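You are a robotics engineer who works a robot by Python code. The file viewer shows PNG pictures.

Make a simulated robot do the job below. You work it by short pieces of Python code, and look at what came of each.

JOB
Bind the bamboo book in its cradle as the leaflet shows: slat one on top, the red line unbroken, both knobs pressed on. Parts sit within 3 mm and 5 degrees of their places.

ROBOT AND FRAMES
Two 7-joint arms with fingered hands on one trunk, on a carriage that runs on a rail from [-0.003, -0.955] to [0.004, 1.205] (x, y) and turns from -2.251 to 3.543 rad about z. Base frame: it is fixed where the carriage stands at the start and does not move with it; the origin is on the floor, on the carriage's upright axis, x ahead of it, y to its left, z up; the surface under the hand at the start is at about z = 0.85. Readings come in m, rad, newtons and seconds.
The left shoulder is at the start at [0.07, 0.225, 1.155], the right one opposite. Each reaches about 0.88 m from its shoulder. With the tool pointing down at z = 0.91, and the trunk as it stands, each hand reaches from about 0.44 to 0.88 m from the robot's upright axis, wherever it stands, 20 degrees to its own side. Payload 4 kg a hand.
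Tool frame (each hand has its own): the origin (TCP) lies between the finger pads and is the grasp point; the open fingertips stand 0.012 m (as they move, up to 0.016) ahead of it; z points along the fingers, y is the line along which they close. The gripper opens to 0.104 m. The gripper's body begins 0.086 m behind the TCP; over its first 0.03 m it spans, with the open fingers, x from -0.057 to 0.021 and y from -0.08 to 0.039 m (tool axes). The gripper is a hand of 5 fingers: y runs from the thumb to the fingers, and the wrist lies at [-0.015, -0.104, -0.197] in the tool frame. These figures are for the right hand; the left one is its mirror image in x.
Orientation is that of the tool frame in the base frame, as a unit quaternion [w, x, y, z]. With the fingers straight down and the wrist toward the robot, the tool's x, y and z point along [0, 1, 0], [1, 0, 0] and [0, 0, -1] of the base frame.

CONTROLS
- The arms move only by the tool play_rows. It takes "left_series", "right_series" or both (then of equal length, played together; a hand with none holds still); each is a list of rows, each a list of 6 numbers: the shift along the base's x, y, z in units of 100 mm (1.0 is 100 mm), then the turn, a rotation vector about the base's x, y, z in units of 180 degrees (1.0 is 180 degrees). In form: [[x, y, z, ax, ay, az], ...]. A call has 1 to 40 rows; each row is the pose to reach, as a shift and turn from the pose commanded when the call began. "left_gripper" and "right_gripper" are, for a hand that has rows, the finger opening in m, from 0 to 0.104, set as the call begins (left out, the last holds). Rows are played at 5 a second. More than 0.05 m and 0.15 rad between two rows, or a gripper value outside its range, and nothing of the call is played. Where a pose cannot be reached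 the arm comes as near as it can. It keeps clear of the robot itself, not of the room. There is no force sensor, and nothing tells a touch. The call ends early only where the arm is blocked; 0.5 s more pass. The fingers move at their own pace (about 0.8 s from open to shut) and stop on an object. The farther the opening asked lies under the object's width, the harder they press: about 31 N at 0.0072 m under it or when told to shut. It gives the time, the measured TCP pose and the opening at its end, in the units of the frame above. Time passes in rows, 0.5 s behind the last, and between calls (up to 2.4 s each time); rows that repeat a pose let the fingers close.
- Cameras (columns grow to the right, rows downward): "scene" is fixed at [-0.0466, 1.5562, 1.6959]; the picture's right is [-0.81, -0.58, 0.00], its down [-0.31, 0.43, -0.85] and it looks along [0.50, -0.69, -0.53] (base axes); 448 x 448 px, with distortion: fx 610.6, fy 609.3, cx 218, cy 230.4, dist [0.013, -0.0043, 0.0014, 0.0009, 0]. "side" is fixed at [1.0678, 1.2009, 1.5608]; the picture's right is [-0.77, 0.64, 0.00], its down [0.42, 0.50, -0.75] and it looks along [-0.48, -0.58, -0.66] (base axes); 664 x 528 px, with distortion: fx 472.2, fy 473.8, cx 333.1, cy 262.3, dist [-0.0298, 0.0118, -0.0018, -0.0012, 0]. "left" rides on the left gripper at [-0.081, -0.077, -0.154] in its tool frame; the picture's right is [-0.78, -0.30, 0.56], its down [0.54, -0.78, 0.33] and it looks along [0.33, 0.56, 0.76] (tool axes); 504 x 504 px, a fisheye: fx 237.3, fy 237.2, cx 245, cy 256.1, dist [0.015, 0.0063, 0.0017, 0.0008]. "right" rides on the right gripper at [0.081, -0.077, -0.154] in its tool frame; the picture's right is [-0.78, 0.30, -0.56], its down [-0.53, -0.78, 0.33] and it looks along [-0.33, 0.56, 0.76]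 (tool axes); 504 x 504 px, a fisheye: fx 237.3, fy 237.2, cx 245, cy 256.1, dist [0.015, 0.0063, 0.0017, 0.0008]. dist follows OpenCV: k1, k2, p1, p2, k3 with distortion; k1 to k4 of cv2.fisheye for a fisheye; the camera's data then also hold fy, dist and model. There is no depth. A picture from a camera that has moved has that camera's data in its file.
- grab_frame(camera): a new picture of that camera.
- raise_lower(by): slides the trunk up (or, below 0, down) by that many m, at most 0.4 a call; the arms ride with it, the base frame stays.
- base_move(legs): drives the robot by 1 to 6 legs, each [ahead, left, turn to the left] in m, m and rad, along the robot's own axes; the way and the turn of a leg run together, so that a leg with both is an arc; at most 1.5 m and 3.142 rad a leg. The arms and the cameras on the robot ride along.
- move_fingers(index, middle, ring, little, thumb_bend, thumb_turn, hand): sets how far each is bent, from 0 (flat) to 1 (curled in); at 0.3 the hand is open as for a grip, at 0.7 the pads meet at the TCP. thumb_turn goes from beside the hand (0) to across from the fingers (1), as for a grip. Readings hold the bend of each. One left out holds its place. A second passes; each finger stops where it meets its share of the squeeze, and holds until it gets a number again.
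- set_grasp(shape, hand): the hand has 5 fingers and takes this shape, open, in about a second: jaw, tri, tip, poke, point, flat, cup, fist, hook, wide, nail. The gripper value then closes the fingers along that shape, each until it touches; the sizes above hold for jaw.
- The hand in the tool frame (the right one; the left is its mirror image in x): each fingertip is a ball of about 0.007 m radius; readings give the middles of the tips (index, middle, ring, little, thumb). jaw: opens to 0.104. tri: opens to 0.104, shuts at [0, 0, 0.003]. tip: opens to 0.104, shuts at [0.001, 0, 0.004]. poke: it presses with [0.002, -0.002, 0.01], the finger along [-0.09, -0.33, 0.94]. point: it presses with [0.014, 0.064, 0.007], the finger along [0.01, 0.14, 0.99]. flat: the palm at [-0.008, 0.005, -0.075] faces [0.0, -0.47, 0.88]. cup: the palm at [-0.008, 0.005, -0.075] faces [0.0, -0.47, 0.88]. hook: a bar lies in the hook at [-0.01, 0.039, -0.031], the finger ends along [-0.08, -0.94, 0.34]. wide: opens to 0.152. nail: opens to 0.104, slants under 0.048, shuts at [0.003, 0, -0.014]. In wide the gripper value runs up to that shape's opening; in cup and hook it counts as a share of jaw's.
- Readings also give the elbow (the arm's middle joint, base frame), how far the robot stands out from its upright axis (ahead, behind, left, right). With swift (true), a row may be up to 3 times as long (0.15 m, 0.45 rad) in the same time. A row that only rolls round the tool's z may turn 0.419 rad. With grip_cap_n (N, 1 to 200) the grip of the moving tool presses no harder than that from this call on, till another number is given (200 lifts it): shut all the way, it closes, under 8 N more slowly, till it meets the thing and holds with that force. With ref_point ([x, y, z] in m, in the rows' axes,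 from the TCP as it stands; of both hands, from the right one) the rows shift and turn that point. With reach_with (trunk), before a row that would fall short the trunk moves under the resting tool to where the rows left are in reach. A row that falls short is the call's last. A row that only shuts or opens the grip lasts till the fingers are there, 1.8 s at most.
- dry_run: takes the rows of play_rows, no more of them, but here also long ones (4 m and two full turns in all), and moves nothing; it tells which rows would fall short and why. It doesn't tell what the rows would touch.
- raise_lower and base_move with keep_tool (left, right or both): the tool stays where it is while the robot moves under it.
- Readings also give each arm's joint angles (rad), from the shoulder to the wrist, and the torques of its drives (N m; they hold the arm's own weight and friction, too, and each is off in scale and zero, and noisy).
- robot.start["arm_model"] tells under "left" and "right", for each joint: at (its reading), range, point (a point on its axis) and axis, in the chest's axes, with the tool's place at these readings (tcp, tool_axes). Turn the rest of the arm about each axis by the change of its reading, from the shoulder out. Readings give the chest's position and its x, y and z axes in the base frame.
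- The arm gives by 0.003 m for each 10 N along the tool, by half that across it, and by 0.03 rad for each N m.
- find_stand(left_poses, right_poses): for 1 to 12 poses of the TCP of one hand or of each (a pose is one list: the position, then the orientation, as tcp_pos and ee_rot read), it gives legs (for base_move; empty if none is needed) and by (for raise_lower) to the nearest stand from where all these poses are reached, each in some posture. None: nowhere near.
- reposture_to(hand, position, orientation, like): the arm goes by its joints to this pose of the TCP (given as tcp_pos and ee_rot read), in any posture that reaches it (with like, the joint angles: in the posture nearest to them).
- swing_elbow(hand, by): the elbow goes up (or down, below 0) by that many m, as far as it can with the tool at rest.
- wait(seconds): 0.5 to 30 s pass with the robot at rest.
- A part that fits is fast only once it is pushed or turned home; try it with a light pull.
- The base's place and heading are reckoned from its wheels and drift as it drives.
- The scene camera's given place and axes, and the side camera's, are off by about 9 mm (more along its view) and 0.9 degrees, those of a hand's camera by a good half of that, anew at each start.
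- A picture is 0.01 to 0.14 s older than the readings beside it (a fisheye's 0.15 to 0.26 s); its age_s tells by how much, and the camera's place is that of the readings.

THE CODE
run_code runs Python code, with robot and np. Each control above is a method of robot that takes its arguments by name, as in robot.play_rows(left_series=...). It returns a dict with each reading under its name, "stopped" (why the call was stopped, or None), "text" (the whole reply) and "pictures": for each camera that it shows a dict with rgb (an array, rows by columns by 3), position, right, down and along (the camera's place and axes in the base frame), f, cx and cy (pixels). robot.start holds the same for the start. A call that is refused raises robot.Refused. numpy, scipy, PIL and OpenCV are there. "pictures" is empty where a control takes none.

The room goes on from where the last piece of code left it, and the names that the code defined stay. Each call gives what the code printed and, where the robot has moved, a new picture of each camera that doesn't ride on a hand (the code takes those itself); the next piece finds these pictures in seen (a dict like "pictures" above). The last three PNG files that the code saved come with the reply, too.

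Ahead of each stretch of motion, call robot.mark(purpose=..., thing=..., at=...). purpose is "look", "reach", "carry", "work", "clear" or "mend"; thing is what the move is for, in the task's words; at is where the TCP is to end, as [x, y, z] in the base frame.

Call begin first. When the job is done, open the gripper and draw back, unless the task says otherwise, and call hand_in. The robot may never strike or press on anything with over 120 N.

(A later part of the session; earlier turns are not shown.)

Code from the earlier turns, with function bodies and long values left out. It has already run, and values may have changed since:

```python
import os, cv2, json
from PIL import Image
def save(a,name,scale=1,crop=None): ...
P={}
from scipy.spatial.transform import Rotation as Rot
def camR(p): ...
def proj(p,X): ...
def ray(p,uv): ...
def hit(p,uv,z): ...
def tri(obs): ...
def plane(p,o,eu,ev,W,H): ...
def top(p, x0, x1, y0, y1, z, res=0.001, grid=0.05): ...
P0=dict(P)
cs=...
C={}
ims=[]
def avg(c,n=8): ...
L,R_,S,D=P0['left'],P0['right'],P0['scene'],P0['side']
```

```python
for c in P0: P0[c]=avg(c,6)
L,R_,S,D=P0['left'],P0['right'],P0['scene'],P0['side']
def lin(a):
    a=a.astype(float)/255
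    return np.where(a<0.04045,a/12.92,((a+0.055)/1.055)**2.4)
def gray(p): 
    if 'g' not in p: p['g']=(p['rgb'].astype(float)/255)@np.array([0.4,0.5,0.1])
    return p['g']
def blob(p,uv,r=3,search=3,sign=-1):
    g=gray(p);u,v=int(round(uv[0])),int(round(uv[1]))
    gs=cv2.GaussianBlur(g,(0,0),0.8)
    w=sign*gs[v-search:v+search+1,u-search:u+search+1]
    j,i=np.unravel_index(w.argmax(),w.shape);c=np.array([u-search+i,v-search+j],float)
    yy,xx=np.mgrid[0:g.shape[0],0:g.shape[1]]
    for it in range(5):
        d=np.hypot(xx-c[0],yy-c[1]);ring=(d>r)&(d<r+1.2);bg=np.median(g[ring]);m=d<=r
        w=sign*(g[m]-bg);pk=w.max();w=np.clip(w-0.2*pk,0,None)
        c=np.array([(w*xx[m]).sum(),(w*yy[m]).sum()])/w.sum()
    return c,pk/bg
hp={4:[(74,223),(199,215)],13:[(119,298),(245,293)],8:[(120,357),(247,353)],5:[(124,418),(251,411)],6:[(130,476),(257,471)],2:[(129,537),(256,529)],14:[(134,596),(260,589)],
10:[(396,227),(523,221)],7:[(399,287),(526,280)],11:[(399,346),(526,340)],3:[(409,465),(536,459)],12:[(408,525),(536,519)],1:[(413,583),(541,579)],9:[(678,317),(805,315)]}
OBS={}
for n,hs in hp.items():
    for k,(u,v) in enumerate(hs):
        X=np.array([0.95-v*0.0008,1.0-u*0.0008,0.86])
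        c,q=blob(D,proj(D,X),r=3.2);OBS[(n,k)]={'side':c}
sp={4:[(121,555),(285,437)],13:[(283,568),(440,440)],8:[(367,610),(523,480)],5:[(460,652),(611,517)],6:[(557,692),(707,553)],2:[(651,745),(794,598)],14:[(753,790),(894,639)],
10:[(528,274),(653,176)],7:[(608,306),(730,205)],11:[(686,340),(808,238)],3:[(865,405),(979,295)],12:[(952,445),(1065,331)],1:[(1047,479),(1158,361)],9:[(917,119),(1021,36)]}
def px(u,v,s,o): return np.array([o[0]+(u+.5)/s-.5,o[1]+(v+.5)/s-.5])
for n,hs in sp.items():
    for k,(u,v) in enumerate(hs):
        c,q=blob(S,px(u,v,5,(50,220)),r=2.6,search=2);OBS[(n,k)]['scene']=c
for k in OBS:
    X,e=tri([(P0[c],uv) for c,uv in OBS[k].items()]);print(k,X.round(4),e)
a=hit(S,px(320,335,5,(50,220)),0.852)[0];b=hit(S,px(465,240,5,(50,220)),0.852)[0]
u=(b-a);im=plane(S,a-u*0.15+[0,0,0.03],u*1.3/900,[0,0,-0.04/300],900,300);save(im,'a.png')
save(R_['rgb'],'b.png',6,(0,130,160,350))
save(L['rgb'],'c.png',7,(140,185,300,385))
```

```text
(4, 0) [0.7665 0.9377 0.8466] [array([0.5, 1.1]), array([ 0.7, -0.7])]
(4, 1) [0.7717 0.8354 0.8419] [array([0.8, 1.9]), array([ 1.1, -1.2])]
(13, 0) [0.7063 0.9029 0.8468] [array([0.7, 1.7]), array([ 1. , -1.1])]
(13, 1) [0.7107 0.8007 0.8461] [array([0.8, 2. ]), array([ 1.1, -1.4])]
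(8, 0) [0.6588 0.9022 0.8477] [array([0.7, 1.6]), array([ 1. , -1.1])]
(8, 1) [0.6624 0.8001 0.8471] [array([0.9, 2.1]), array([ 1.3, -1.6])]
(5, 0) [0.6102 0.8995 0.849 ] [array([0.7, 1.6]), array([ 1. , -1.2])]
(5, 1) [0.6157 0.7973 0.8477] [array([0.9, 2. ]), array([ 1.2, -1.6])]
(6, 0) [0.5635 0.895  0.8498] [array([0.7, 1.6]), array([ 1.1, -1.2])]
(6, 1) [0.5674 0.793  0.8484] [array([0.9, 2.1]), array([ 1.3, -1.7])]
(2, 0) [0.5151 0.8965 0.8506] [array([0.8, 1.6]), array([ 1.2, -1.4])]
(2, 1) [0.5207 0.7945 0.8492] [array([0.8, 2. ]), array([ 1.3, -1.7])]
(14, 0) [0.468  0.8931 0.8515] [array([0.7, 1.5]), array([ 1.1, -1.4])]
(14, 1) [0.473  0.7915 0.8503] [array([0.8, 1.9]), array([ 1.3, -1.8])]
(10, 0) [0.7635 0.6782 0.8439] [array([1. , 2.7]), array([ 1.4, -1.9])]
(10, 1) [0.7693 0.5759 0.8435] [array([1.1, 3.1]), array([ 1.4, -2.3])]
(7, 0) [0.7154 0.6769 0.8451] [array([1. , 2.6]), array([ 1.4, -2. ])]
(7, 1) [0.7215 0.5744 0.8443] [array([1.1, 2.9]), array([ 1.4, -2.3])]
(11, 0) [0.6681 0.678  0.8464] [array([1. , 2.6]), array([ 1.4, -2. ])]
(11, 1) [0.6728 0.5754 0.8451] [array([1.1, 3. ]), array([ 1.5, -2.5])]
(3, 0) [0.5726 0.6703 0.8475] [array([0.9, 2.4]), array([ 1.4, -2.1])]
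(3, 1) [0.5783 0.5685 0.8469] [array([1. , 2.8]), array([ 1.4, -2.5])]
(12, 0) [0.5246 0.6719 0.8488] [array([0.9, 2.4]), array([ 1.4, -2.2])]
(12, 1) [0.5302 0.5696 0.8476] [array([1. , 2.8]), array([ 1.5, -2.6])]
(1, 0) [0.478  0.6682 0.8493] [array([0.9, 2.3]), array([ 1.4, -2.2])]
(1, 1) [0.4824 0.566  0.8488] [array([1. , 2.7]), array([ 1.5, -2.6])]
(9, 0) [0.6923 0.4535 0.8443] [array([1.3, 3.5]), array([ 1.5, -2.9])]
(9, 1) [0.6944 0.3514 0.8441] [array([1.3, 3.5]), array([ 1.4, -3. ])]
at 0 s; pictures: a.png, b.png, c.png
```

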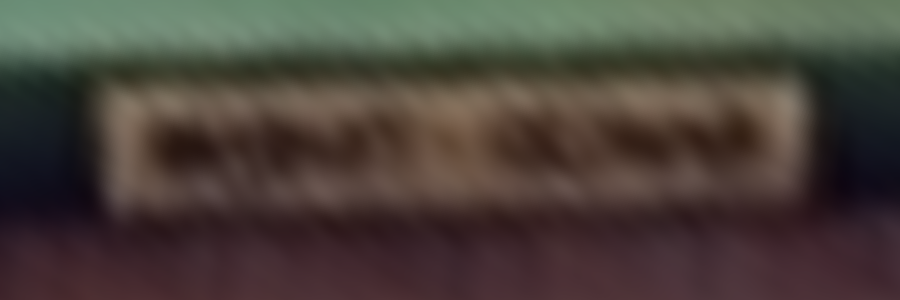

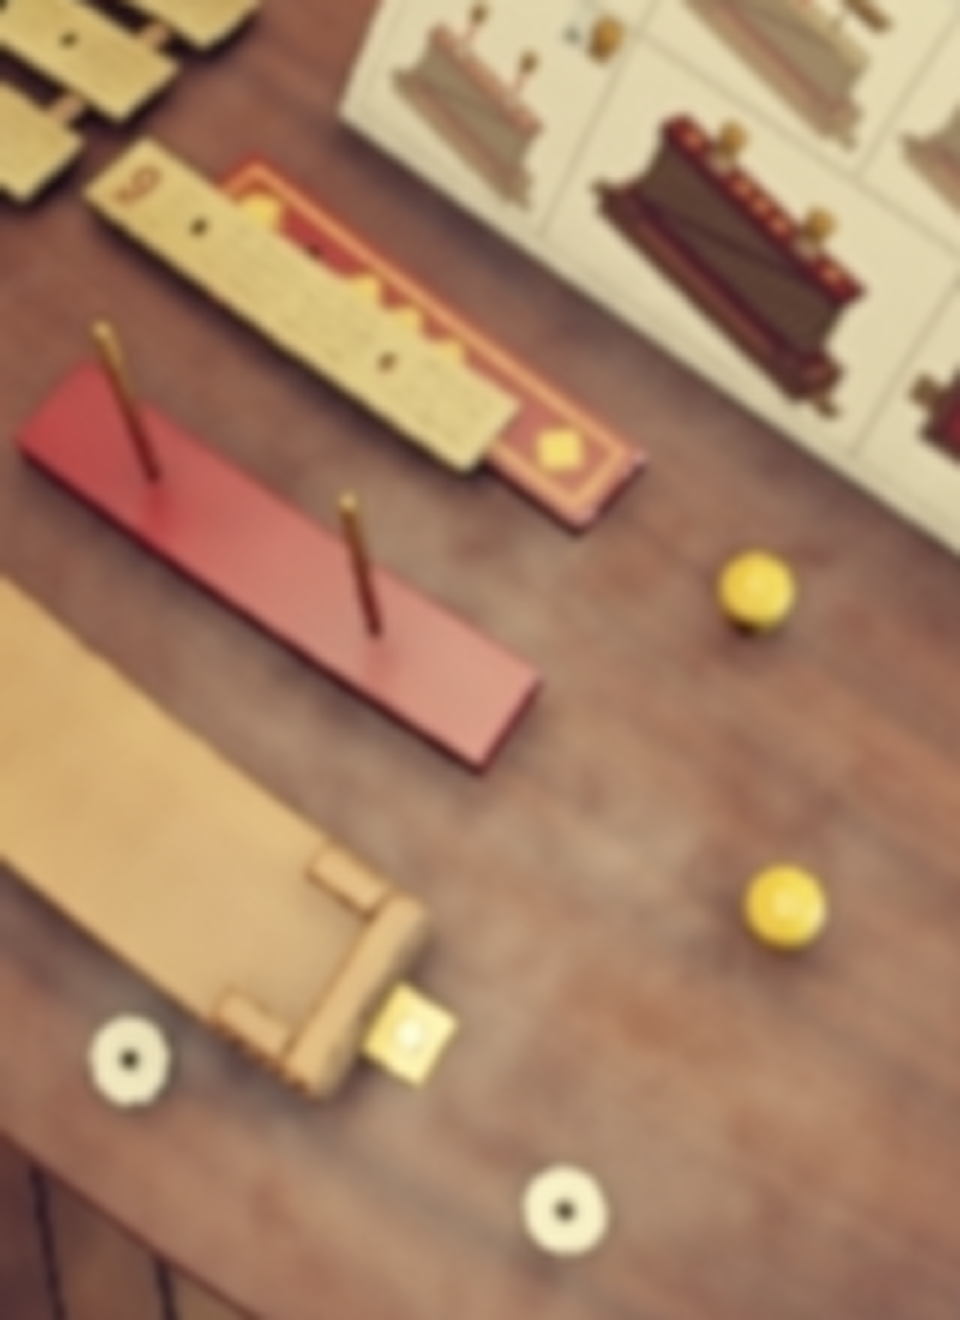

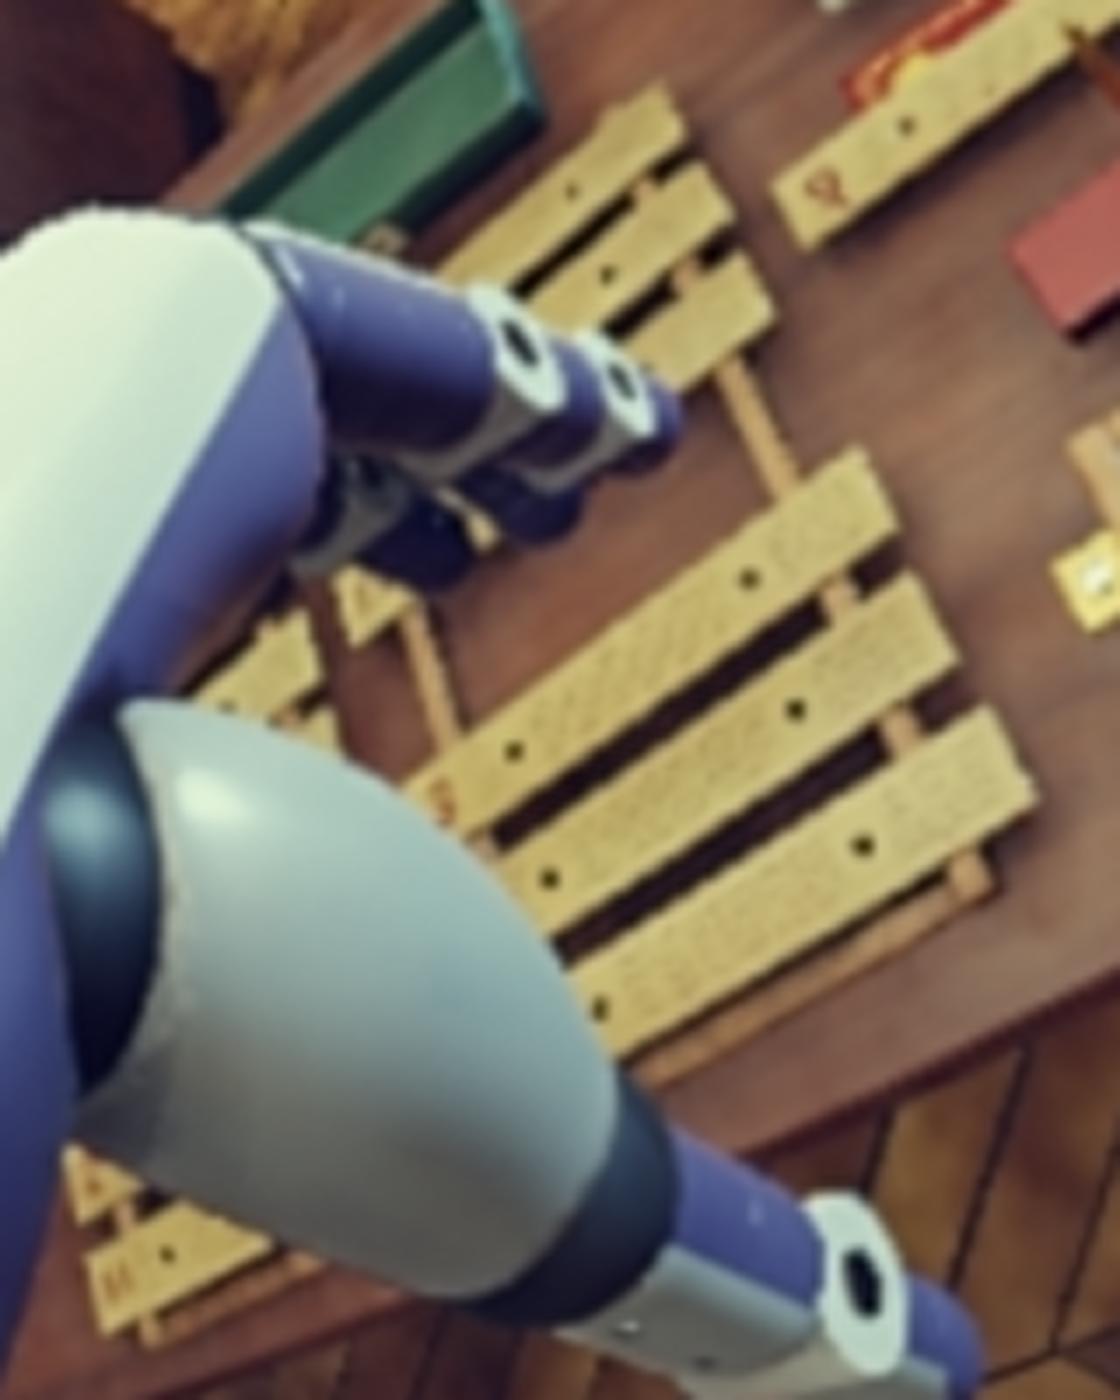

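```python
from scipy.optimize import least_squares
def addb(key,cam,uv,**k):
    c,q=blob(P0[cam],uv,**k);OBS.setdefault(key,{})[cam]=c
def addm(key,cam,uv): OBS.setdefault(key,{})[cam]=np.array(uv,float)
lo=(140,185)
for key,uv in {(10,1):(572,190),(7,1):(607,273),(3,1):(749,578),(3,0):(513,750),(12,1):(795,709),(12,0):(549,878),(1,1):(862,845),(1,0):(599,1009),(14,0):(166,1254),(9,0):(906,125)}.items():
    addb(key,'left',px(*uv,7,lo),r=2.4,search=1)
lo=(235,120)
addb((9,1),'left',px(417,341,6,lo),r=2.4,search=1)
addb('wA','left',px(976,689,6,lo),r=3,search=1);addb('wB','left',px(1227,370,6,lo),r=3,search=1)
addm('sL','left',px(371,888,6,lo));addm('sR','left',px(1042,440,6,lo))
addm('tL','left',px(346,413,6,lo));addm('tR','left',px(607,220,6,lo))
addm('bL','left',px(441,543,6,lo));addm('bR','left',px(670,372,6,lo))
addm('kA','left',px(737,92,6,lo));addm('kB','left',px(1021,122,6,lo))
ro=(0,130)
addb((9,0),'right',px(198,226,6,ro),r=2.6,search=1);addb((9,1),'right',px(387,360,6,ro),r=2.6,search=1);addb((7,1),'right',px(68,39,6,ro),r=2.4,search=1)
addb('wA','right',px(129,1059,6,ro),r=3,search=1);addb('wB','right',px(565,1211,6,ro),r=3,search=1)
addm('sR','right',px(410,1035,6,ro));addm('tL','right',px(101,328,6,ro));addm('tR','right',px(347,500,6,ro))
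addm('bL','right',px(154,478,6,ro));addm('bR','right',px(376,634,6,ro))
addm('kA','right',px(757,586,6,ro));addm('kB','right',px(785,903,6,ro))
do=(175,165)
addm('wA','side',px(785,213,7,do));addm('wB','side',px(514,100,7,do));addm('sL','side',px(973,519,7,do))
addm('tL','side',px(597,290,7,do));addm('tR','side',px(426,165,7,do));addm('bL','side',px(622,488,7,do));addm('bR','side',px(457,358,7,do))
addm('kA','side',px(111,312,7,do));addm('kB','side',px(237,158,7,do))
so=(150,80)
addm('tL','scene',px(748,808,6,so));addm('tR','scene',px(859,714,6,so));addm('bL','scene',px(739,974,6,so));addm('bR','scene',px(850,875,6,so));addm('kA','scene',px(795,727,6,so))
for k,o in cs.items():
    for p,uv in o:
        cam='scene' if p['model']=='radial' else ('left' if p['position'][1]>0.3 else 'right')
        addm(k,cam,np.array(uv)-(0.42 if cam=='scene' else 0.25))
def corr(p,x):
    q=dict(p);Rm=camR(p);U,_,Vt=np.linalg.svd(Rm);Rm=U@Vt
    q['position']=np.array(p['position'])+x[:3]@Rm
    Rn=Rot.from_rotvec(x[3:6]).as_matrix().T@Rm
    q['right'],q['down'],q['along']=Rn
    return q
cams=['left','right','scene','side'];keys=list(OBS)
X0=np.array([tri([(P0[c],uv) for c,uv in OBS[k].items()])[0] for k in keys])
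flat=[i for i,k in enumerate(keys) if isinstance(k,tuple) and k[0] not in(4,9)]
def res(v):
    X=v[25:].reshape(-1,3);r=[]
    for ci,c in enumerate(cams):
        x=v[ci*6:ci*6+6];q=corr(P0[c],x);s=0.55 if ci<2 else 1
        r+=list(x[:3]/(0.006*s))+list(x[3:]/(0.01*s))
        idx=[i for i,k in enumerate(keys) if c in OBS[k]]
        sg=np.array([0.15 if isinstance(keys[i],tuple) else (1.0 if keys[i] in cs else 0.5) for i in idx])
        r+=list(((proj(q,X[idx])-np.array([OBS[keys[i]][c] for i in idx]))/sg[:,None]).ravel())
    r+=list((X[flat,2]-v[24])/0.0002)
    return np.array(r)
sol=least_squares(res,np.r_[np.zeros(24),0.85,X0.ravel()],loss='soft_l1',x_scale=0.01)
CX={c:sol.x[i*6:i*6+6] for i,c in enumerate(cams)};print(CX,sol.x[24],sol.cost)
W0={k:x for k,x in zip(keys,sol.x[25:].reshape(-1,3))}
Q0={c:corr(P0[c],CX[c]) for c in cams}
for k in keys: print(k,W0[k].round(4),{c:(proj(Q0[c],W0[k])-uv).round(1).tolist() for c,uv in OBS[k].items()})
print([round(np.linalg.norm(W0[(n,0)]-W0[(n,1)]),4) for n in range(1,15)])
```

```text
{'left': array([-0.00053397, -0.00100194,  0.00427192, -0.00255345,  0.00930088,
        0.00021558]), 'right': array([ 0.00078069,  0.00126114, -0.00231504,  0.00174171, -0.00232777,
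        0.00177089]), 'scene': array([-0.00025404, -0.00131476, -0.00389037,  0.01229318, -0.00589607,
       -0.00233369]), 'side': array([-0.00080186,  0.0007215 ,  0.00525094, -0.0006927 ,  0.00086511,
       -0.00339478])} 0.8642625218225649 21.420293379774442
(4, 0) [0.7726 0.942  0.865 ] {'side': [-0.0, -0.1], 'scene': [-0.1, 0.1]}
(4, 1) [0.7777 0.8419 0.8614] {'side': [-0.0, -0.0], 'scene': [-0.0, 0.0]}
(13, 0) [0.7134 0.9069 0.8643] {'side': [0.0, 0.1], 'scene': [0.1, -0.1]}
(13, 1) [0.7178 0.8069 0.8643] {'side': [-0.0, -0.1], 'scene': [-0.0, 0.1]}
(8, 0) [0.6666 0.9057 0.8642] {'side': [0.0, 0.0], 'scene': [0.0, -0.1]}
(8, 1) [0.6702 0.8055 0.8643] {'side': [-0.0, 0.1], 'scene': [0.1, -0.0]}
(5, 0) [0.6186 0.9023 0.8643] {'side': [-0.0, 0.0], 'scene': [0.0, 0.0]}
(5, 1) [0.6241 0.8022 0.8642] {'side': [0.0, -0.0], 'scene': [-0.0, -0.0]}
(6, 0) [0.5723 0.8974 0.8643] {'side': [-0.0, -0.0], 'scene': [0.0, 0.0]}
(6, 1) [0.5764 0.7973 0.8642] {'side': [0.1, -0.0], 'scene': [-0.0, -0.1]}
(2, 0) [0.5243 0.8983 0.8643] {'side': [0.0, 0.1], 'scene': [0.1, -0.0]}
(2, 1) [0.5301 0.7982 0.8642] {'side': [0.1, -0.1], 'scene': [-0.1, -0.1]}
(14, 0) [0.4775 0.8944 0.8643] {'side': [-0.1, 0.0], 'scene': [-0.0, 0.1], 'left': [0.0, 0.0]}
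(14, 1) [0.4827 0.7945 0.8643] {'side': [0.0, -0.0], 'scene': [-0.0, 0.0]}
(10, 0) [0.7697 0.6879 0.8642] {'side': [0.0, -0.0], 'scene': [-0.0, -0.0]}
(10, 1) [0.7753 0.5878 0.8643] {'side': [-0.0, 0.0], 'scene': [0.0, 0.0], 'left': [0.0, -0.0]}
(7, 0) [0.7225 0.6857 0.8643] {'side': [-0.0, 0.0], 'scene': [0.0, 0.0]}
(7, 1) [0.7284 0.5856 0.8643] {'side': [0.1, -0.0], 'scene': [-0.1, 0.1], 'left': [0.0, -0.1], 'right': [0.0, -0.0]}
(11, 0) [0.6759 0.6857 0.8643] {'side': [-0.0, 0.0], 'scene': [0.0, 0.1]}
(11, 1) [0.6806 0.5855 0.8642] {'side': [0.0, 0.0], 'scene': [0.0, -0.1]}
(3, 0) [0.5815 0.677  0.8642] {'side': [0.1, -0.1], 'scene': [-0.1, 0.0], 'left': [0.0, -0.1]}
(3, 1) [0.5872 0.5767 0.8642] {'side': [-0.0, -0.0], 'scene': [0.1, -0.0], 'left': [-0.1, 0.0]}
(12, 0) [0.5342 0.6773 0.8643] {'side': [-0.1, 0.0], 'scene': [-0.0, 0.0], 'left': [-0.0, 0.1]}
(12, 1) [0.5399 0.5773 0.8643] {'side': [-0.0, 0.0], 'scene': [-0.1, -0.1], 'left': [0.1, 0.1]}
(1, 0) [0.4877 0.6732 0.8642] {'side': [-0.0, -0.1], 'scene': [0.0, 0.1], 'left': [-0.1, -0.1]}
(1, 1) [0.4923 0.5728 0.8644] {'side': [-0.0, 0.1], 'scene': [0.0, 0.1], 'left': [0.0, -0.0]}
(9, 0) [0.6999 0.4661 0.8643] {'side': [-0.0, 0.1], 'scene': [0.0, -0.2], 'left': [0.0, 0.0], 'right': [-0.1, 0.0]}
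(9, 1) [0.7018 0.3661 0.8646] {'side': [-0.0, -0.1], 'scene': [-0.0, -0.0], 'left': [-0.0, 0.2], 'right': [0.0, 0.0]}
wA [0.472  0.2911 0.8589] {'left': [-0.0, 0.1], 'right': [0.1, -0.0], 'side': [0.0, -0.1]}
wB [0.5077 0.1535 0.8585] {'left': [0.1, 0.1], 'right': [0.1, -0.2], 'side': [0.1, -0.1]}
sL [0.5292 0.4824 0.8542] {'left': [0.0, -0.1], 'side': [0.2, 0.0]}
sR [0.527  0.2202 0.857 ] {'left': [-0.1, -0.0], 'right': [0.0, 0.1]}
tL [0.6198 0.4026 0.9458] {'left': [-0.1, -0.5], 'right': [-0.1, 0.1], 'side': [0.1, -0.0], 'scene': [-0.1, 0.3]}
tR [0.6242 0.3029 0.946 ] {'left': [-0.1, -0.9], 'right': [-0.1, 0.1], 'side': [0.2, 0.2], 'scene': [-0.0, 0.2]}
bL [0.6193 0.4025 0.8645] {'left': [0.1, -0.1], 'right': [0.0, -0.2], 'side': [0.0, -0.0], 'scene': [0.2, 0.2]}
bR [0.6233 0.3019 0.8647] {'left': [0.4, -0.1], 'right': [-0.0, -0.4], 'side': [0.1, 0.1], 'scene': [0.1, 0.1]}
kA [0.7096 0.2054 0.871 ] {'left': [-0.1, -0.2], 'right': [-0.0, 0.1], 'side': [0.0, 0.2], 'scene': [0.2, -0.0]}
kB [0.6232 0.1399 0.8706] {'left': [-0.2, 0.0], 'right': [0.0, 0.2], 'side': [-0.0, -0.1]}
TL [0.9293 0.4682 1.115 ] {'left': [0.3, 2.2], 'right': [0.4, -0.4], 'scene': [0.3, -0.3]}
TR [0.9258 0.0463 1.114 ] {'left': [-0.0, -0.7], 'right': [-0.1, 0.1], 'scene': [-0.2, 0.6]}
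BL [0.7788 0.4692 0.8542] {'left': [-0.2, -0.1], 'right': [0.1, 0.0], 'scene': [0.2, 0.2]}
BR [0.7749 0.0505 0.8572] {'left': [-0.7, -0.3], 'right': [0.1, 0.3], 'scene': [0.4, 0.4]}
[np.float64(0.1005), np.float64(0.1002), np.float64(0.1004), np.float64(0.1003), np.float64(0.1003), np.float64(0.1002), np.float64(0.1002), np.float64(0.1002), np.float64(0.1), np.float64(0.1003), np.float64(0.1003), np.float64(0.1002), np.float64(0.1002), np.float64(0.1)]
at 0 s; pictures: none, as the robot has not moved
```

```python
save(top(Q0['side'],0.45,0.82,0.5,1.0,0.8643,0.0004,0.02),'a.png')
save(top(Q0['left'],0.44,0.76,0.12,0.54,0.8645,0.0003,0.02),'b.png')
# slat profile across
def prof(p,n,t=0.5,ext=0.035):
    a,b=W0[(n,0)],W0[(n,1)];u=(a-b)/np.linalg.norm(a-b);w=np.array([u[1],-u[0],0])
    s=np.arange(-ext,ext,0.0002);out=0
    for t in np.linspace(0.15,0.85,30):
        m=proj(p,(a*t+b*(1-t))+s[:,None]*w).astype(np.float32)
        out=out+cv2.remap(gray(p).astype(np.float32),m[None,:,0],m[None,:,1],cv2.INTER_CUBIC)[0]/30
    return s,out
import matplotlib;matplotlib.use('Agg');import matplotlib.pyplot as plt
fig,ax=plt.subplots(3,1,figsize=(12,10))
for a,c in zip(ax,['side','scene','left']):
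    for n in ([12,3,8,6] if c!='left' else [12,3]):
        s,o=prof(Q0[c],n);a.plot(s*1000,o,label=str(n))
    a.set_title(c);a.grid();a.legend();a.set_xticks(range(-35,36,2))
plt.tight_layout();plt.savefig('c.png')
```

```text
Traceback (most recent call last):
  File "code6", line 12, in <module>
    import matplotlib;matplotlib.use('Agg');import matplotlib.pyplot as plt
    ^^^^^^^^^^^^^^^^^
ModuleNotFoundError: No module named 'matplotlib'
at 0 s; pictures: a.png, b.png
```

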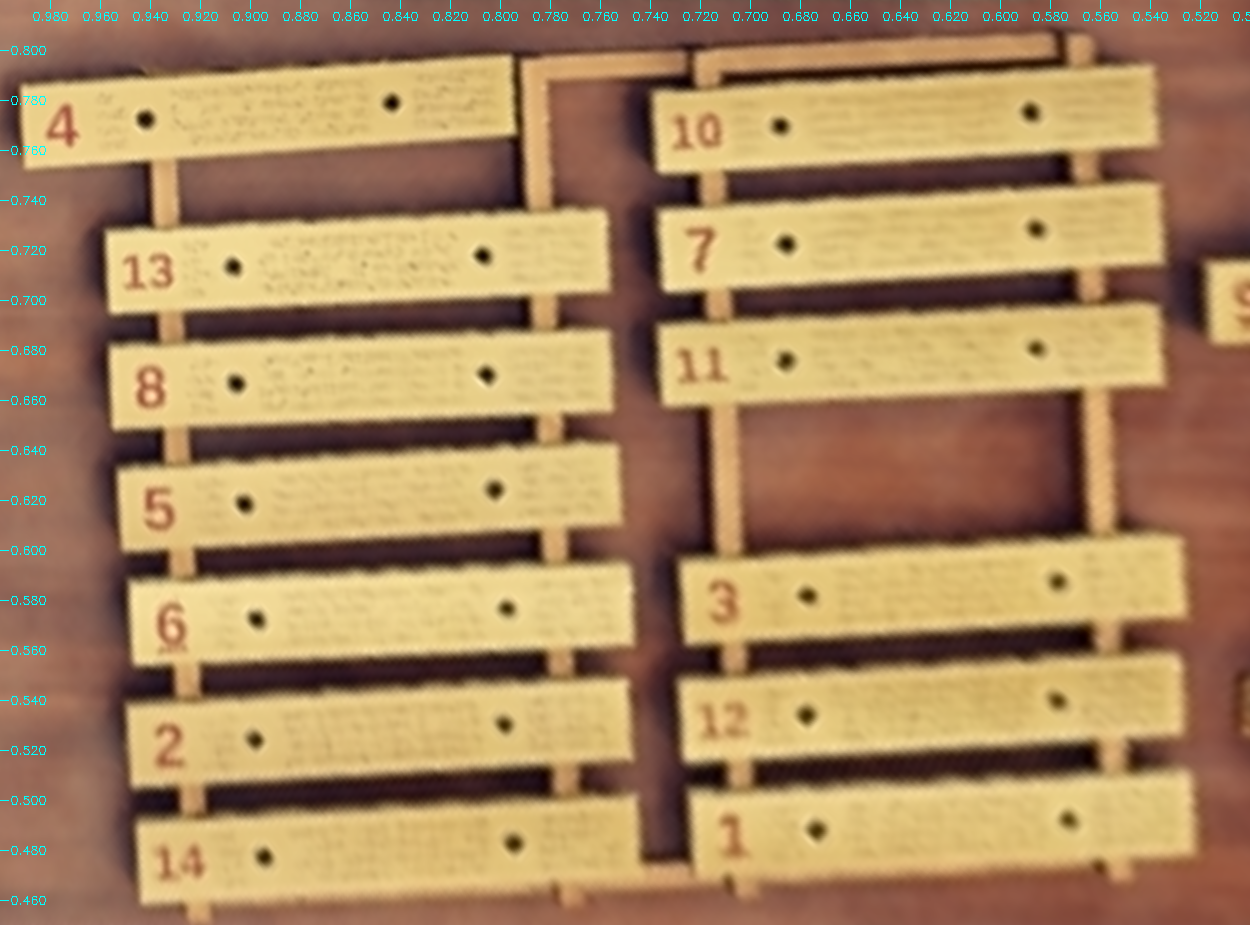

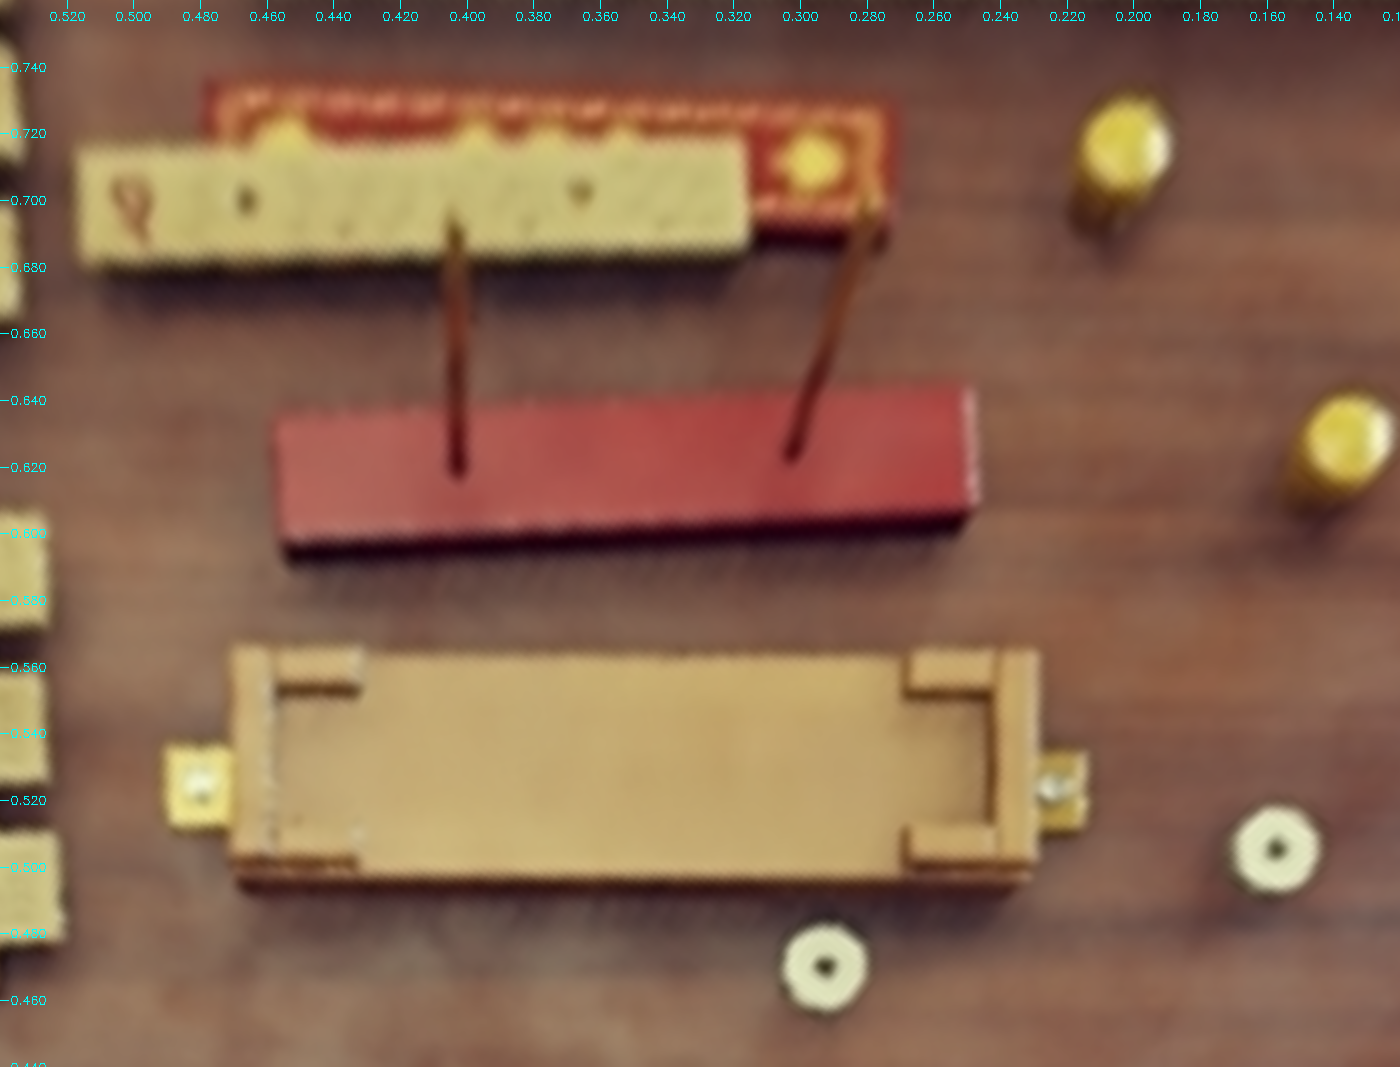

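```python
AM=robot.start['arm_model']
def fk(h,q):
    m=AM[h];Rm=np.eye(3);t=np.zeros(3);pts=[]
    for i in range(7):
        p=np.array(m['point'][i]);pts.append(Rm@p+t)
        Ri=Rot.from_rotvec(np.array(m['axis'][i])*(q[i]-m['at'][i])).as_matrix()
        t=Rm@(p-Ri@p)+t;Rm=Rm@Ri
    return Rm@np.array(m['tcp'])+t,Rm@np.array(m['tool_axes']).T,np.array(pts)
RD=np.array([[0,1,0],[1,0,0],[0,0,-1.]])
def Rz(a): return Rot.from_rotvec([0,0,a]).as_matrix()
def quat(Rm):
    q=Rot.from_matrix(Rm).as_quat();return [q[3],q[0],q[1],q[2]]
def qR(q): return Rot.from_quat([q[1],q[2],q[3],q[0]]).as_matrix()
def ik(h,pos,Rm,chest,q0):
    rg=np.array(AM[h]['range']);mid=rg.mean(1);hw=(rg[:,1]-rg[:,0])/2
    def f(q):
        p,Rq,_=fk(h,q)
        return np.r_[(p+chest-pos)*1000,Rot.from_matrix(Rq@Rm.T).as_rotvec()*300,((q-mid)/hw)**4*0.3,(q-q0)*0.02]
    s=least_squares(f,np.clip(q0,rg[:,0]+1e-3,rg[:,1]-1e-3),bounds=(rg[:,0],rg[:,1]))
    q=s.x;return q,np.linalg.norm(s.fun[:6]),np.min(np.minimum(q-rg[:,0],rg[:,1]-q))
LP={'4':[0.775,0.877,0.865],'10':[0.773,0.623,0.865],'14':[0.48,0.83,0.865],'1':[0.49,0.61,0.865],'9':[0.70,0.40,0.865],'cr':[0.529,0.335,0.875],'crH':[0.529,0.335,0.99]}
RP={'bd':[0.621,0.367,0.862],'cov':[0.713,0.39,0.862],'cr':[0.529,0.367,0.875],'crH':[0.529,0.4,0.99],'wA':[0.472,0.291,0.86],'wB':[0.508,0.153,0.86],'kA':[0.71,0.205,0.865],'kB':[0.623,0.14,0.865]}
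print(robot.find_stand(left_poses=[p+quat(RD) for p in LP.values()],right_poses=[p+quat(RD) for p in RP.values()]))
for by in (0.45,0.5,0.55):
    print('base y',by)
    for h,PP in (('left',LP),('right',RP)):
        for k,p in PP.items():
            q,e,mg=ik(h,np.array(p),RD,np.array([0,by,1.155]),np.array(AM[h]['at']))
            print('  ',h,k,q.round(2),'err %.2f margin %.2f'%(e,mg),(fk(h,q)[2][3]+[0,by,1.155]).round(2))
```

```text
{'stopped': None, 'text': 'legs: [[0.0015, 0.4513, 0.0], [0.0, 0.0, -0.262]]\nby: 0.0', 'legs': [[0.0015, 0.4513, 0.0], [0.0, 0.0, -0.262]], 'by': 0.0, 'pictures': {}}
base y 0.45
   left 4 [ 1.17  0.5  -0.54  0.56  0.8  -1.01 -0.19] err 0.00 margin 0.53 [0.36 0.83 1.05]
   left 10 [ 1.2   0.34 -1.07  0.94  0.75 -1.08  0.56] err 0.00 margin 0.74 [0.38 0.77 1.05]
   left 14 [ 0.13  1.36 -0.31  2.11  0.9  -1.01  0.71] err 0.00 margin 0.41 [0.1  1.01 1.08]
   left 1 [ 1.21  0.9  -1.48  2.21  0.64 -1.39  1.37] err 0.00 margin 0.30 [0.28 0.93 1.08]
   left 9 [-1.15  2.57  0.92  1.82  1.01 -0.66  1.59] err 194.90 margin 0.00 [0.34 0.85 1.26]
   left cr [-1.15  2.57  1.02  2.14  0.95 -0.87  1.82] err 187.49 margin 0.00 [0.34 0.85 1.27]
   left crH [-1.15  2.57  1.27  2.1   1.14 -1.05  1.67] err 155.61 margin 0.00 [0.34 0.84 1.27]
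   right bd [ 1.54  0.51 -1.82  1.66 -2.28  1.12 -1.74] err 0.00 margin 0.58 [0.38 0.08 1.14]
   right cov [ 1.53  0.3  -1.81  1.2  -2.12  0.98 -1.98] err 0.00 margin 0.70 [0.4  0.14 1.14]
   right cr [ 1.58  0.6  -1.85  2.02 -2.35  1.29 -1.53] err 0.00 margin 0.49 [0.36 0.05 1.15]
   right crH [ 1.87  0.51 -1.81  2.   -2.02  1.34 -1.56] err 0.00 margin 0.51 [0.36 0.08 1.24]
   right wA [ 1.42  0.9  -1.76  2.26 -2.5   1.33 -1.61] err 0.00 margin 0.25 [ 0.29 -0.03  1.12]
   right wB [ 1.23  1.26 -1.5   2.12 -2.37  1.04 -2.06] err 0.00 margin 0.39 [ 0.19 -0.09  1.11]
   right kA [ 1.51  0.7  -1.76  1.33 -2.05  0.86 -2.27] err 0.00 margin 0.73 [0.34 0.02 1.14]
   right kB [ 1.46  1.02 -1.69  1.69 -2.16  0.9  -2.24] err 0.00 margin 0.70 [ 0.26 -0.06  1.13]
base y 0.5
   left 4 [ 1.13  0.51 -0.68  0.74  0.82 -1.04  0.01] err 0.00 margin 0.70 [0.35 0.88 1.04]
   left 10 [ 1.24  0.26 -1.15  0.9   0.75 -1.08  0.65] err 0.00 margin 0.66 [0.39 0.79 1.06]
   left 14 [ 0.42  1.29 -0.61  2.18  0.79 -1.12  0.86] err 0.00 margin 0.33 [0.13 1.05 1.07]
   left 1 [ 1.32  0.74 -1.61  2.17  0.65 -1.44  1.51] err 0.00 margin 0.34 [0.33 0.94 1.09]
   left 9 [-1.15  2.57  0.95  1.86  0.99 -0.66  1.62] err 230.56 margin 0.00 [0.34 0.9  1.26]
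   left cr [-1.15  2.57  1.05  2.15  0.95 -0.84  1.83] err 227.55 margin 0.00 [0.34 0.9  1.27]
   left crH [-1.15  2.57  1.28  2.11  1.13 -1.    1.69] err 196.87 margin 0.00 [0.34 0.89 1.27]
   right bd [ 1.51  0.64 -1.78  1.71 -2.29  1.09 -1.83] err 0.00 margin 0.57 [0.35 0.09 1.13]
   right cov [ 1.52  0.42 -1.79  1.26 -2.12  0.95 -2.04] err 0.00 margin 0.74 [0.39 0.16 1.14]
   right cr [ 1.52  0.77 -1.78  2.07 -2.38  1.26 -1.65] err 0.00 margin 0.44 [0.33 0.05 1.14]
   right crH [ 1.84  0.67 -1.78  2.07 -2.05  1.34 -1.66] err 0.00 margin 0.45 [0.34 0.08 1.23]
   right wA [ 1.3   1.08 -1.63  2.28 -2.5   1.25 -1.77] err 0.00 margin 0.24 [ 0.24 -0.01  1.11]
   right wB [ 1.19  1.36 -1.47  2.06 -2.29  0.93 -2.2 ] err 0.00 margin 0.45 [ 0.15 -0.05  1.12]
   right kA [ 1.51  0.77 -1.76  1.3  -1.98  0.81 -2.4 ] err 0.00 margin 0.60 [0.33 0.05 1.14]
   right kB [ 1.46  1.1  -1.7   1.63 -2.07  0.83 -2.39] err 0.00 margin 0.61 [ 0.24 -0.02  1.13]
base y 0.55
   left 4 [ 1.13  0.5  -0.79  0.84  0.81 -1.05  0.17] err 0.00 margin 0.81 [0.35 0.92 1.04]
   left 10 [ 1.29  0.15 -1.24  0.82  0.76 -1.07  0.72] err 0.00 margin 0.56 [0.4  0.81 1.07]
   left 14 [ 0.73  1.22 -0.96  2.23  0.71 -1.21  1.02] err 0.00 margin 0.28 [0.17 1.09 1.06]
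   left 1 [ 1.4   0.57 -1.7   2.11  0.69 -1.47  1.63] err 0.00 margin 0.41 [0.36 0.94 1.1 ]
   left 9 [-1.15  2.57  0.98  1.88  0.98 -0.66  1.65] err 267.48 margin 0.00 [0.34 0.95 1.26]
   left cr [-1.15  2.57  1.08  2.15  0.96 -0.81  1.84] err 268.33 margin 0.00 [0.34 0.95 1.27]
   left crH [-1.15  2.57  1.28  2.12  1.12 -0.95  1.71] err 238.66 margin 0.00 [0.34 0.94 1.27]
   right bd [ 1.49  0.77 -1.74  1.74 -2.29  1.05 -1.93] err 0.00 margin 0.58 [0.33 0.1  1.13]
   right cov [ 1.52  0.53 -1.78  1.3  -2.11  0.92 -2.11] err 0.00 margin 0.75 [0.37 0.17 1.13]
   right cr [ 1.45  0.92 -1.7   2.09 -2.39  1.22 -1.78] err 0.00 margin 0.42 [0.29 0.07 1.13]
   right crH [ 1.8   0.83 -1.73  2.11 -2.07  1.33 -1.78] err 0.00 margin 0.40 [0.31 0.09 1.21]
   right wA [ 1.18  1.23 -1.49  2.26 -2.46  1.15 -1.92] err 0.00 margin 0.25 [0.19 0.01 1.11]
   right wB [ 1.18  1.44 -1.45  1.98 -2.18  0.82 -2.36] err 0.00 margin 0.53 [ 0.13 -0.01  1.13]
   right kA [ 1.51  0.84 -1.76  1.24 -1.89  0.76 -2.55] err 0.00 margin 0.45 [0.31 0.09 1.14]
   right kB [ 1.47  1.16 -1.71  1.55 -1.95  0.76 -2.56] err 0.00 margin 0.44 [0.22 0.02 1.14]
at 0 s; pictures: scene, side
```

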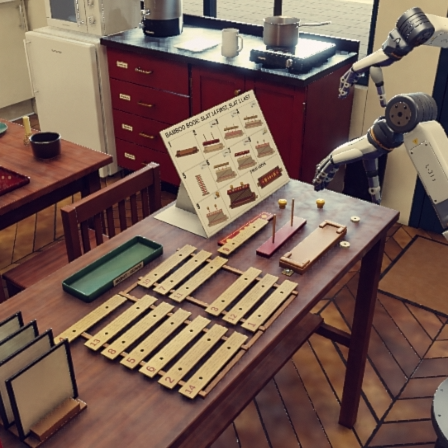

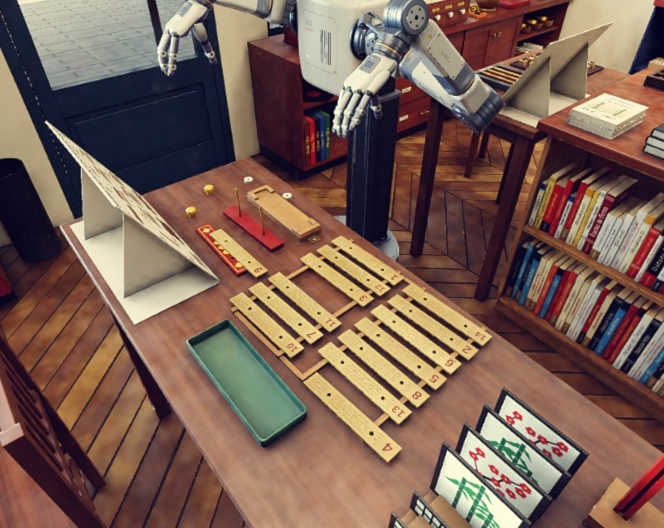

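```python
def ikb(h,pos,Rm,by,hd,z,q0):
    Rb=Rz(hd);return ik(h,Rb.T@(np.array(pos)-[0,by,z]),Rb.T@Rm,np.zeros(3),q0)
for by,hd,z in ((0.42,0,1.155),(0.45,0,1.155),(0.45,-0.13,1.155),(0.45,-0.26,1.155),(0.40,-0.13,1.155),(0.5,-0.26,1.155)):
    print('base',by,hd,z)
    for h,PP,q in (('left',LP,np.array([1.2,0.34,-1.07,0.94,0.75,-1.08,0.56])),('right',RP,np.array(AM['right']['at']))):
        s=''
        for k,p in PP.items():
            q1,e,mg=ikb(h,p,RD,by,hd,z,q)
            s+=' %s:%.1f/%.2f/el%.2f'%(k,e,mg,q1[3])
            if e<1 and h=='left' and k=='cr': print('    ',q1.round(2))
        print('  ',h,s)
```

```text
base 0.42 0 1.155
     [ 1.5   0.12 -1.74  1.69  0.83 -1.45  1.68]
   left  4:0.0/0.34/el0.38 10:0.0/0.82/el0.95 14:0.0/0.46/el2.05 1:0.0/0.29/el2.22 9:0.0/0.53/el1.12 cr:0.0/0.52/el1.69 crH:0.0/0.52/el1.72
   right  bd:0.0/0.59/el1.63 cov:0.0/0.62/el1.15 cr:0.0/0.54/el1.98 crH:0.0/0.56/el1.95 wA:0.0/0.27/el2.24 wB:0.0/0.37/el2.14 kA:0.0/0.78/el1.33 kB:0.0/0.66/el1.71
base 0.45 0 1.155
     [ 1.49  0.03 -1.73  1.6   0.83 -1.46  1.68]
   left  4:0.0/0.53/el0.56 10:0.0/0.77/el0.94 14:0.0/0.41/el2.11 1:0.0/0.30/el2.21 9:0.0/0.45/el1.03 cr:0.0/0.43/el1.60 crH:0.0/0.43/el1.63
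   right  bd:0.0/0.58/el1.66 cov:0.0/0.70/el1.20 cr:0.0/0.49/el2.02 crH:0.0/0.51/el2.00 wA:0.0/0.25/el2.26 wB:0.0/0.39/el2.12 kA:0.0/0.73/el1.33 kB:0.0/0.70/el1.69
base 0.45 -0.13 1.155
     [ 1.54  0.19 -1.78  1.72  0.86 -1.47  1.78]
   left  4:0.0/0.77/el0.81 10:0.0/0.93/el1.14 14:0.0/0.34/el2.17 1:0.0/0.20/el2.31 9:0.0/0.66/el1.22 cr:0.0/0.54/el1.72 crH:0.0/0.57/el1.75
   right  bd:0.0/0.63/el1.53 cov:0.0/0.48/el1.01 cr:0.0/0.55/el1.91 crH:0.0/0.63/el1.89 wA:0.0/0.35/el2.16 wB:0.0/0.49/el2.02 kA:0.0/0.64/el1.16 kB:0.0/0.73/el1.57
base 0.45 -0.26 1.155
     [ 1.56  0.34 -1.81  1.84  0.86 -1.5   1.87]
   left  4:0.0/0.93/el0.96 10:0.0/0.93/el1.29 14:0.0/0.30/el2.22 1:0.0/0.11/el2.40 9:0.0/0.71/el1.39 cr:0.0/0.51/el1.84 crH:0.0/0.54/el1.87
   right  bd:0.0/0.53/el1.38 cov:0.0/0.25/el0.76 cr:0.0/0.59/el1.79 crH:0.0/0.59/el1.77 wA:0.0/0.45/el2.05 wB:0.0/0.57/el1.92 kA:0.0/0.51/el0.96 kB:0.0/0.67/el1.43
base 0.4 -0.13 1.155
     [ 1.53  0.33 -1.78  1.86  0.82 -1.47  1.77]
   left  4:0.0/0.56/el0.60 10:0.0/0.96/el1.14 14:0.0/0.45/el2.07 1:0.0/0.20/el2.32 9:0.0/0.76/el1.33 cr:0.0/0.54/el1.86 crH:0.0/0.57/el1.88
   right  bd:0.0/0.59/el1.46 cov:0.0/0.35/el0.89 cr:0.0/0.59/el1.83 crH:0.0/0.60/el1.80 wA:0.0/0.39/el2.12 wB:0.0/0.46/el2.05 kA:0.0/0.75/el1.16 kB:0.0/0.69/el1.60
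base 0.5 -0.26 1.155
     [ 1.56  0.2  -1.81  1.69  0.9  -1.5   1.86]
   left  4:0.0/1.05/el1.09 10:0.0/0.89/el1.28 14:0.0/0.20/el2.31 1:0.0/0.14/el2.37 9:0.0/0.71/el1.26 cr:0.0/0.51/el1.69 crH:0.0/0.54/el1.72
   right  bd:0.0/0.65/el1.44 cov:0.0/0.37/el0.86 cr:0.0/0.57/el1.84 crH:0.0/0.68/el1.84 wA:0.0/0.44/el2.07 wB:0.0/0.64/el1.87 kA:0.0/0.38/el0.93 kB:0.0/0.52/el1.37
at 0 s; pictures: none, as the robot has not moved
```

```python
robot.mark(purpose="reach",thing="back board with the two rods",at=[0.574,0.503,1.156])
r=robot.base_move(legs=[[0,0.45,0]]);print(r['text'])
ST=r
P1={c:avg(c,6) for c in ('left','right')}
save(P1['left']['rgb'],'a.png',2);save(P1['right']['rgb'],'b.png',2)
```

```text
t: 2.9
left_tcp_pos: [0.4028, 0.9256, 1.1144]
left_ee_rot: [-0.001, 0.707, 0.707, 0.0]
left_gripper_width: 0.1038
left_shape: jaw
left_bend: [0.3, 0.3, 0.3, 0.3, 0.3, 0.97]
left_fingertips: [[-0.006, 0.058, 0.0044], [0.0109, 0.0586, 0.0039], [0.0283, 0.0606, -0.0002], [0.0433, 0.0572, -0.0198], [-0.0004, -0.0596, 0.0022]]
left_joint angles: [-0.087, 1.321, 0.836, 2.023, 1.442, -1.728, 0.265]
left_joint torques: [4.95, 14.31, 5.45, 0.56, -0.23, 0.76, 0.08]
left_elbow: [0.0759, 1.0075, 1.086]
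right_tcp_pos: [0.5749, 0.4989, 1.1587]
right_ee_rot: [-0.001, 0.707, 0.707, 0.0]
right_gripper_width: 0.1036
right_shape: jaw
right_bend: [0.3, 0.3, 0.3, 0.3, 0.3, 0.97]
right_fingertips: [[0.006, 0.0584, 0.0037], [-0.0116, 0.0585, 0.0039], [-0.028, 0.0587, -0.0002], [-0.043, 0.0577, -0.0195], [-0.0004, -0.0587, 0.0015]]
right_joint angles: [1.918, 0.166, -1.415, 1.464, -1.874, 1.639, -1.876]
right_joint torques: [18.12, 2.36, 7.32, -1.25, -0.53, -0.44, -0.09]
right_elbow: [0.3886, 0.1875, 1.2717]
trunk travel left (down, up): [-0.65, 0.29]
robot x, y, heading: [0.0026, 0.4496, 0.0]
stands out: [0.649, 0.228, 0.977, 1.623]
chest position: [0.0004, 0.4455, 1.1543]
chest axes: [[1.0, -0.0001, 0.0001], [0.0001, 1.0, 0.0015], [-0.0001, -0.0015, 1.0]]
at 3 s; pictures: scene, side, a.png, b.png
```

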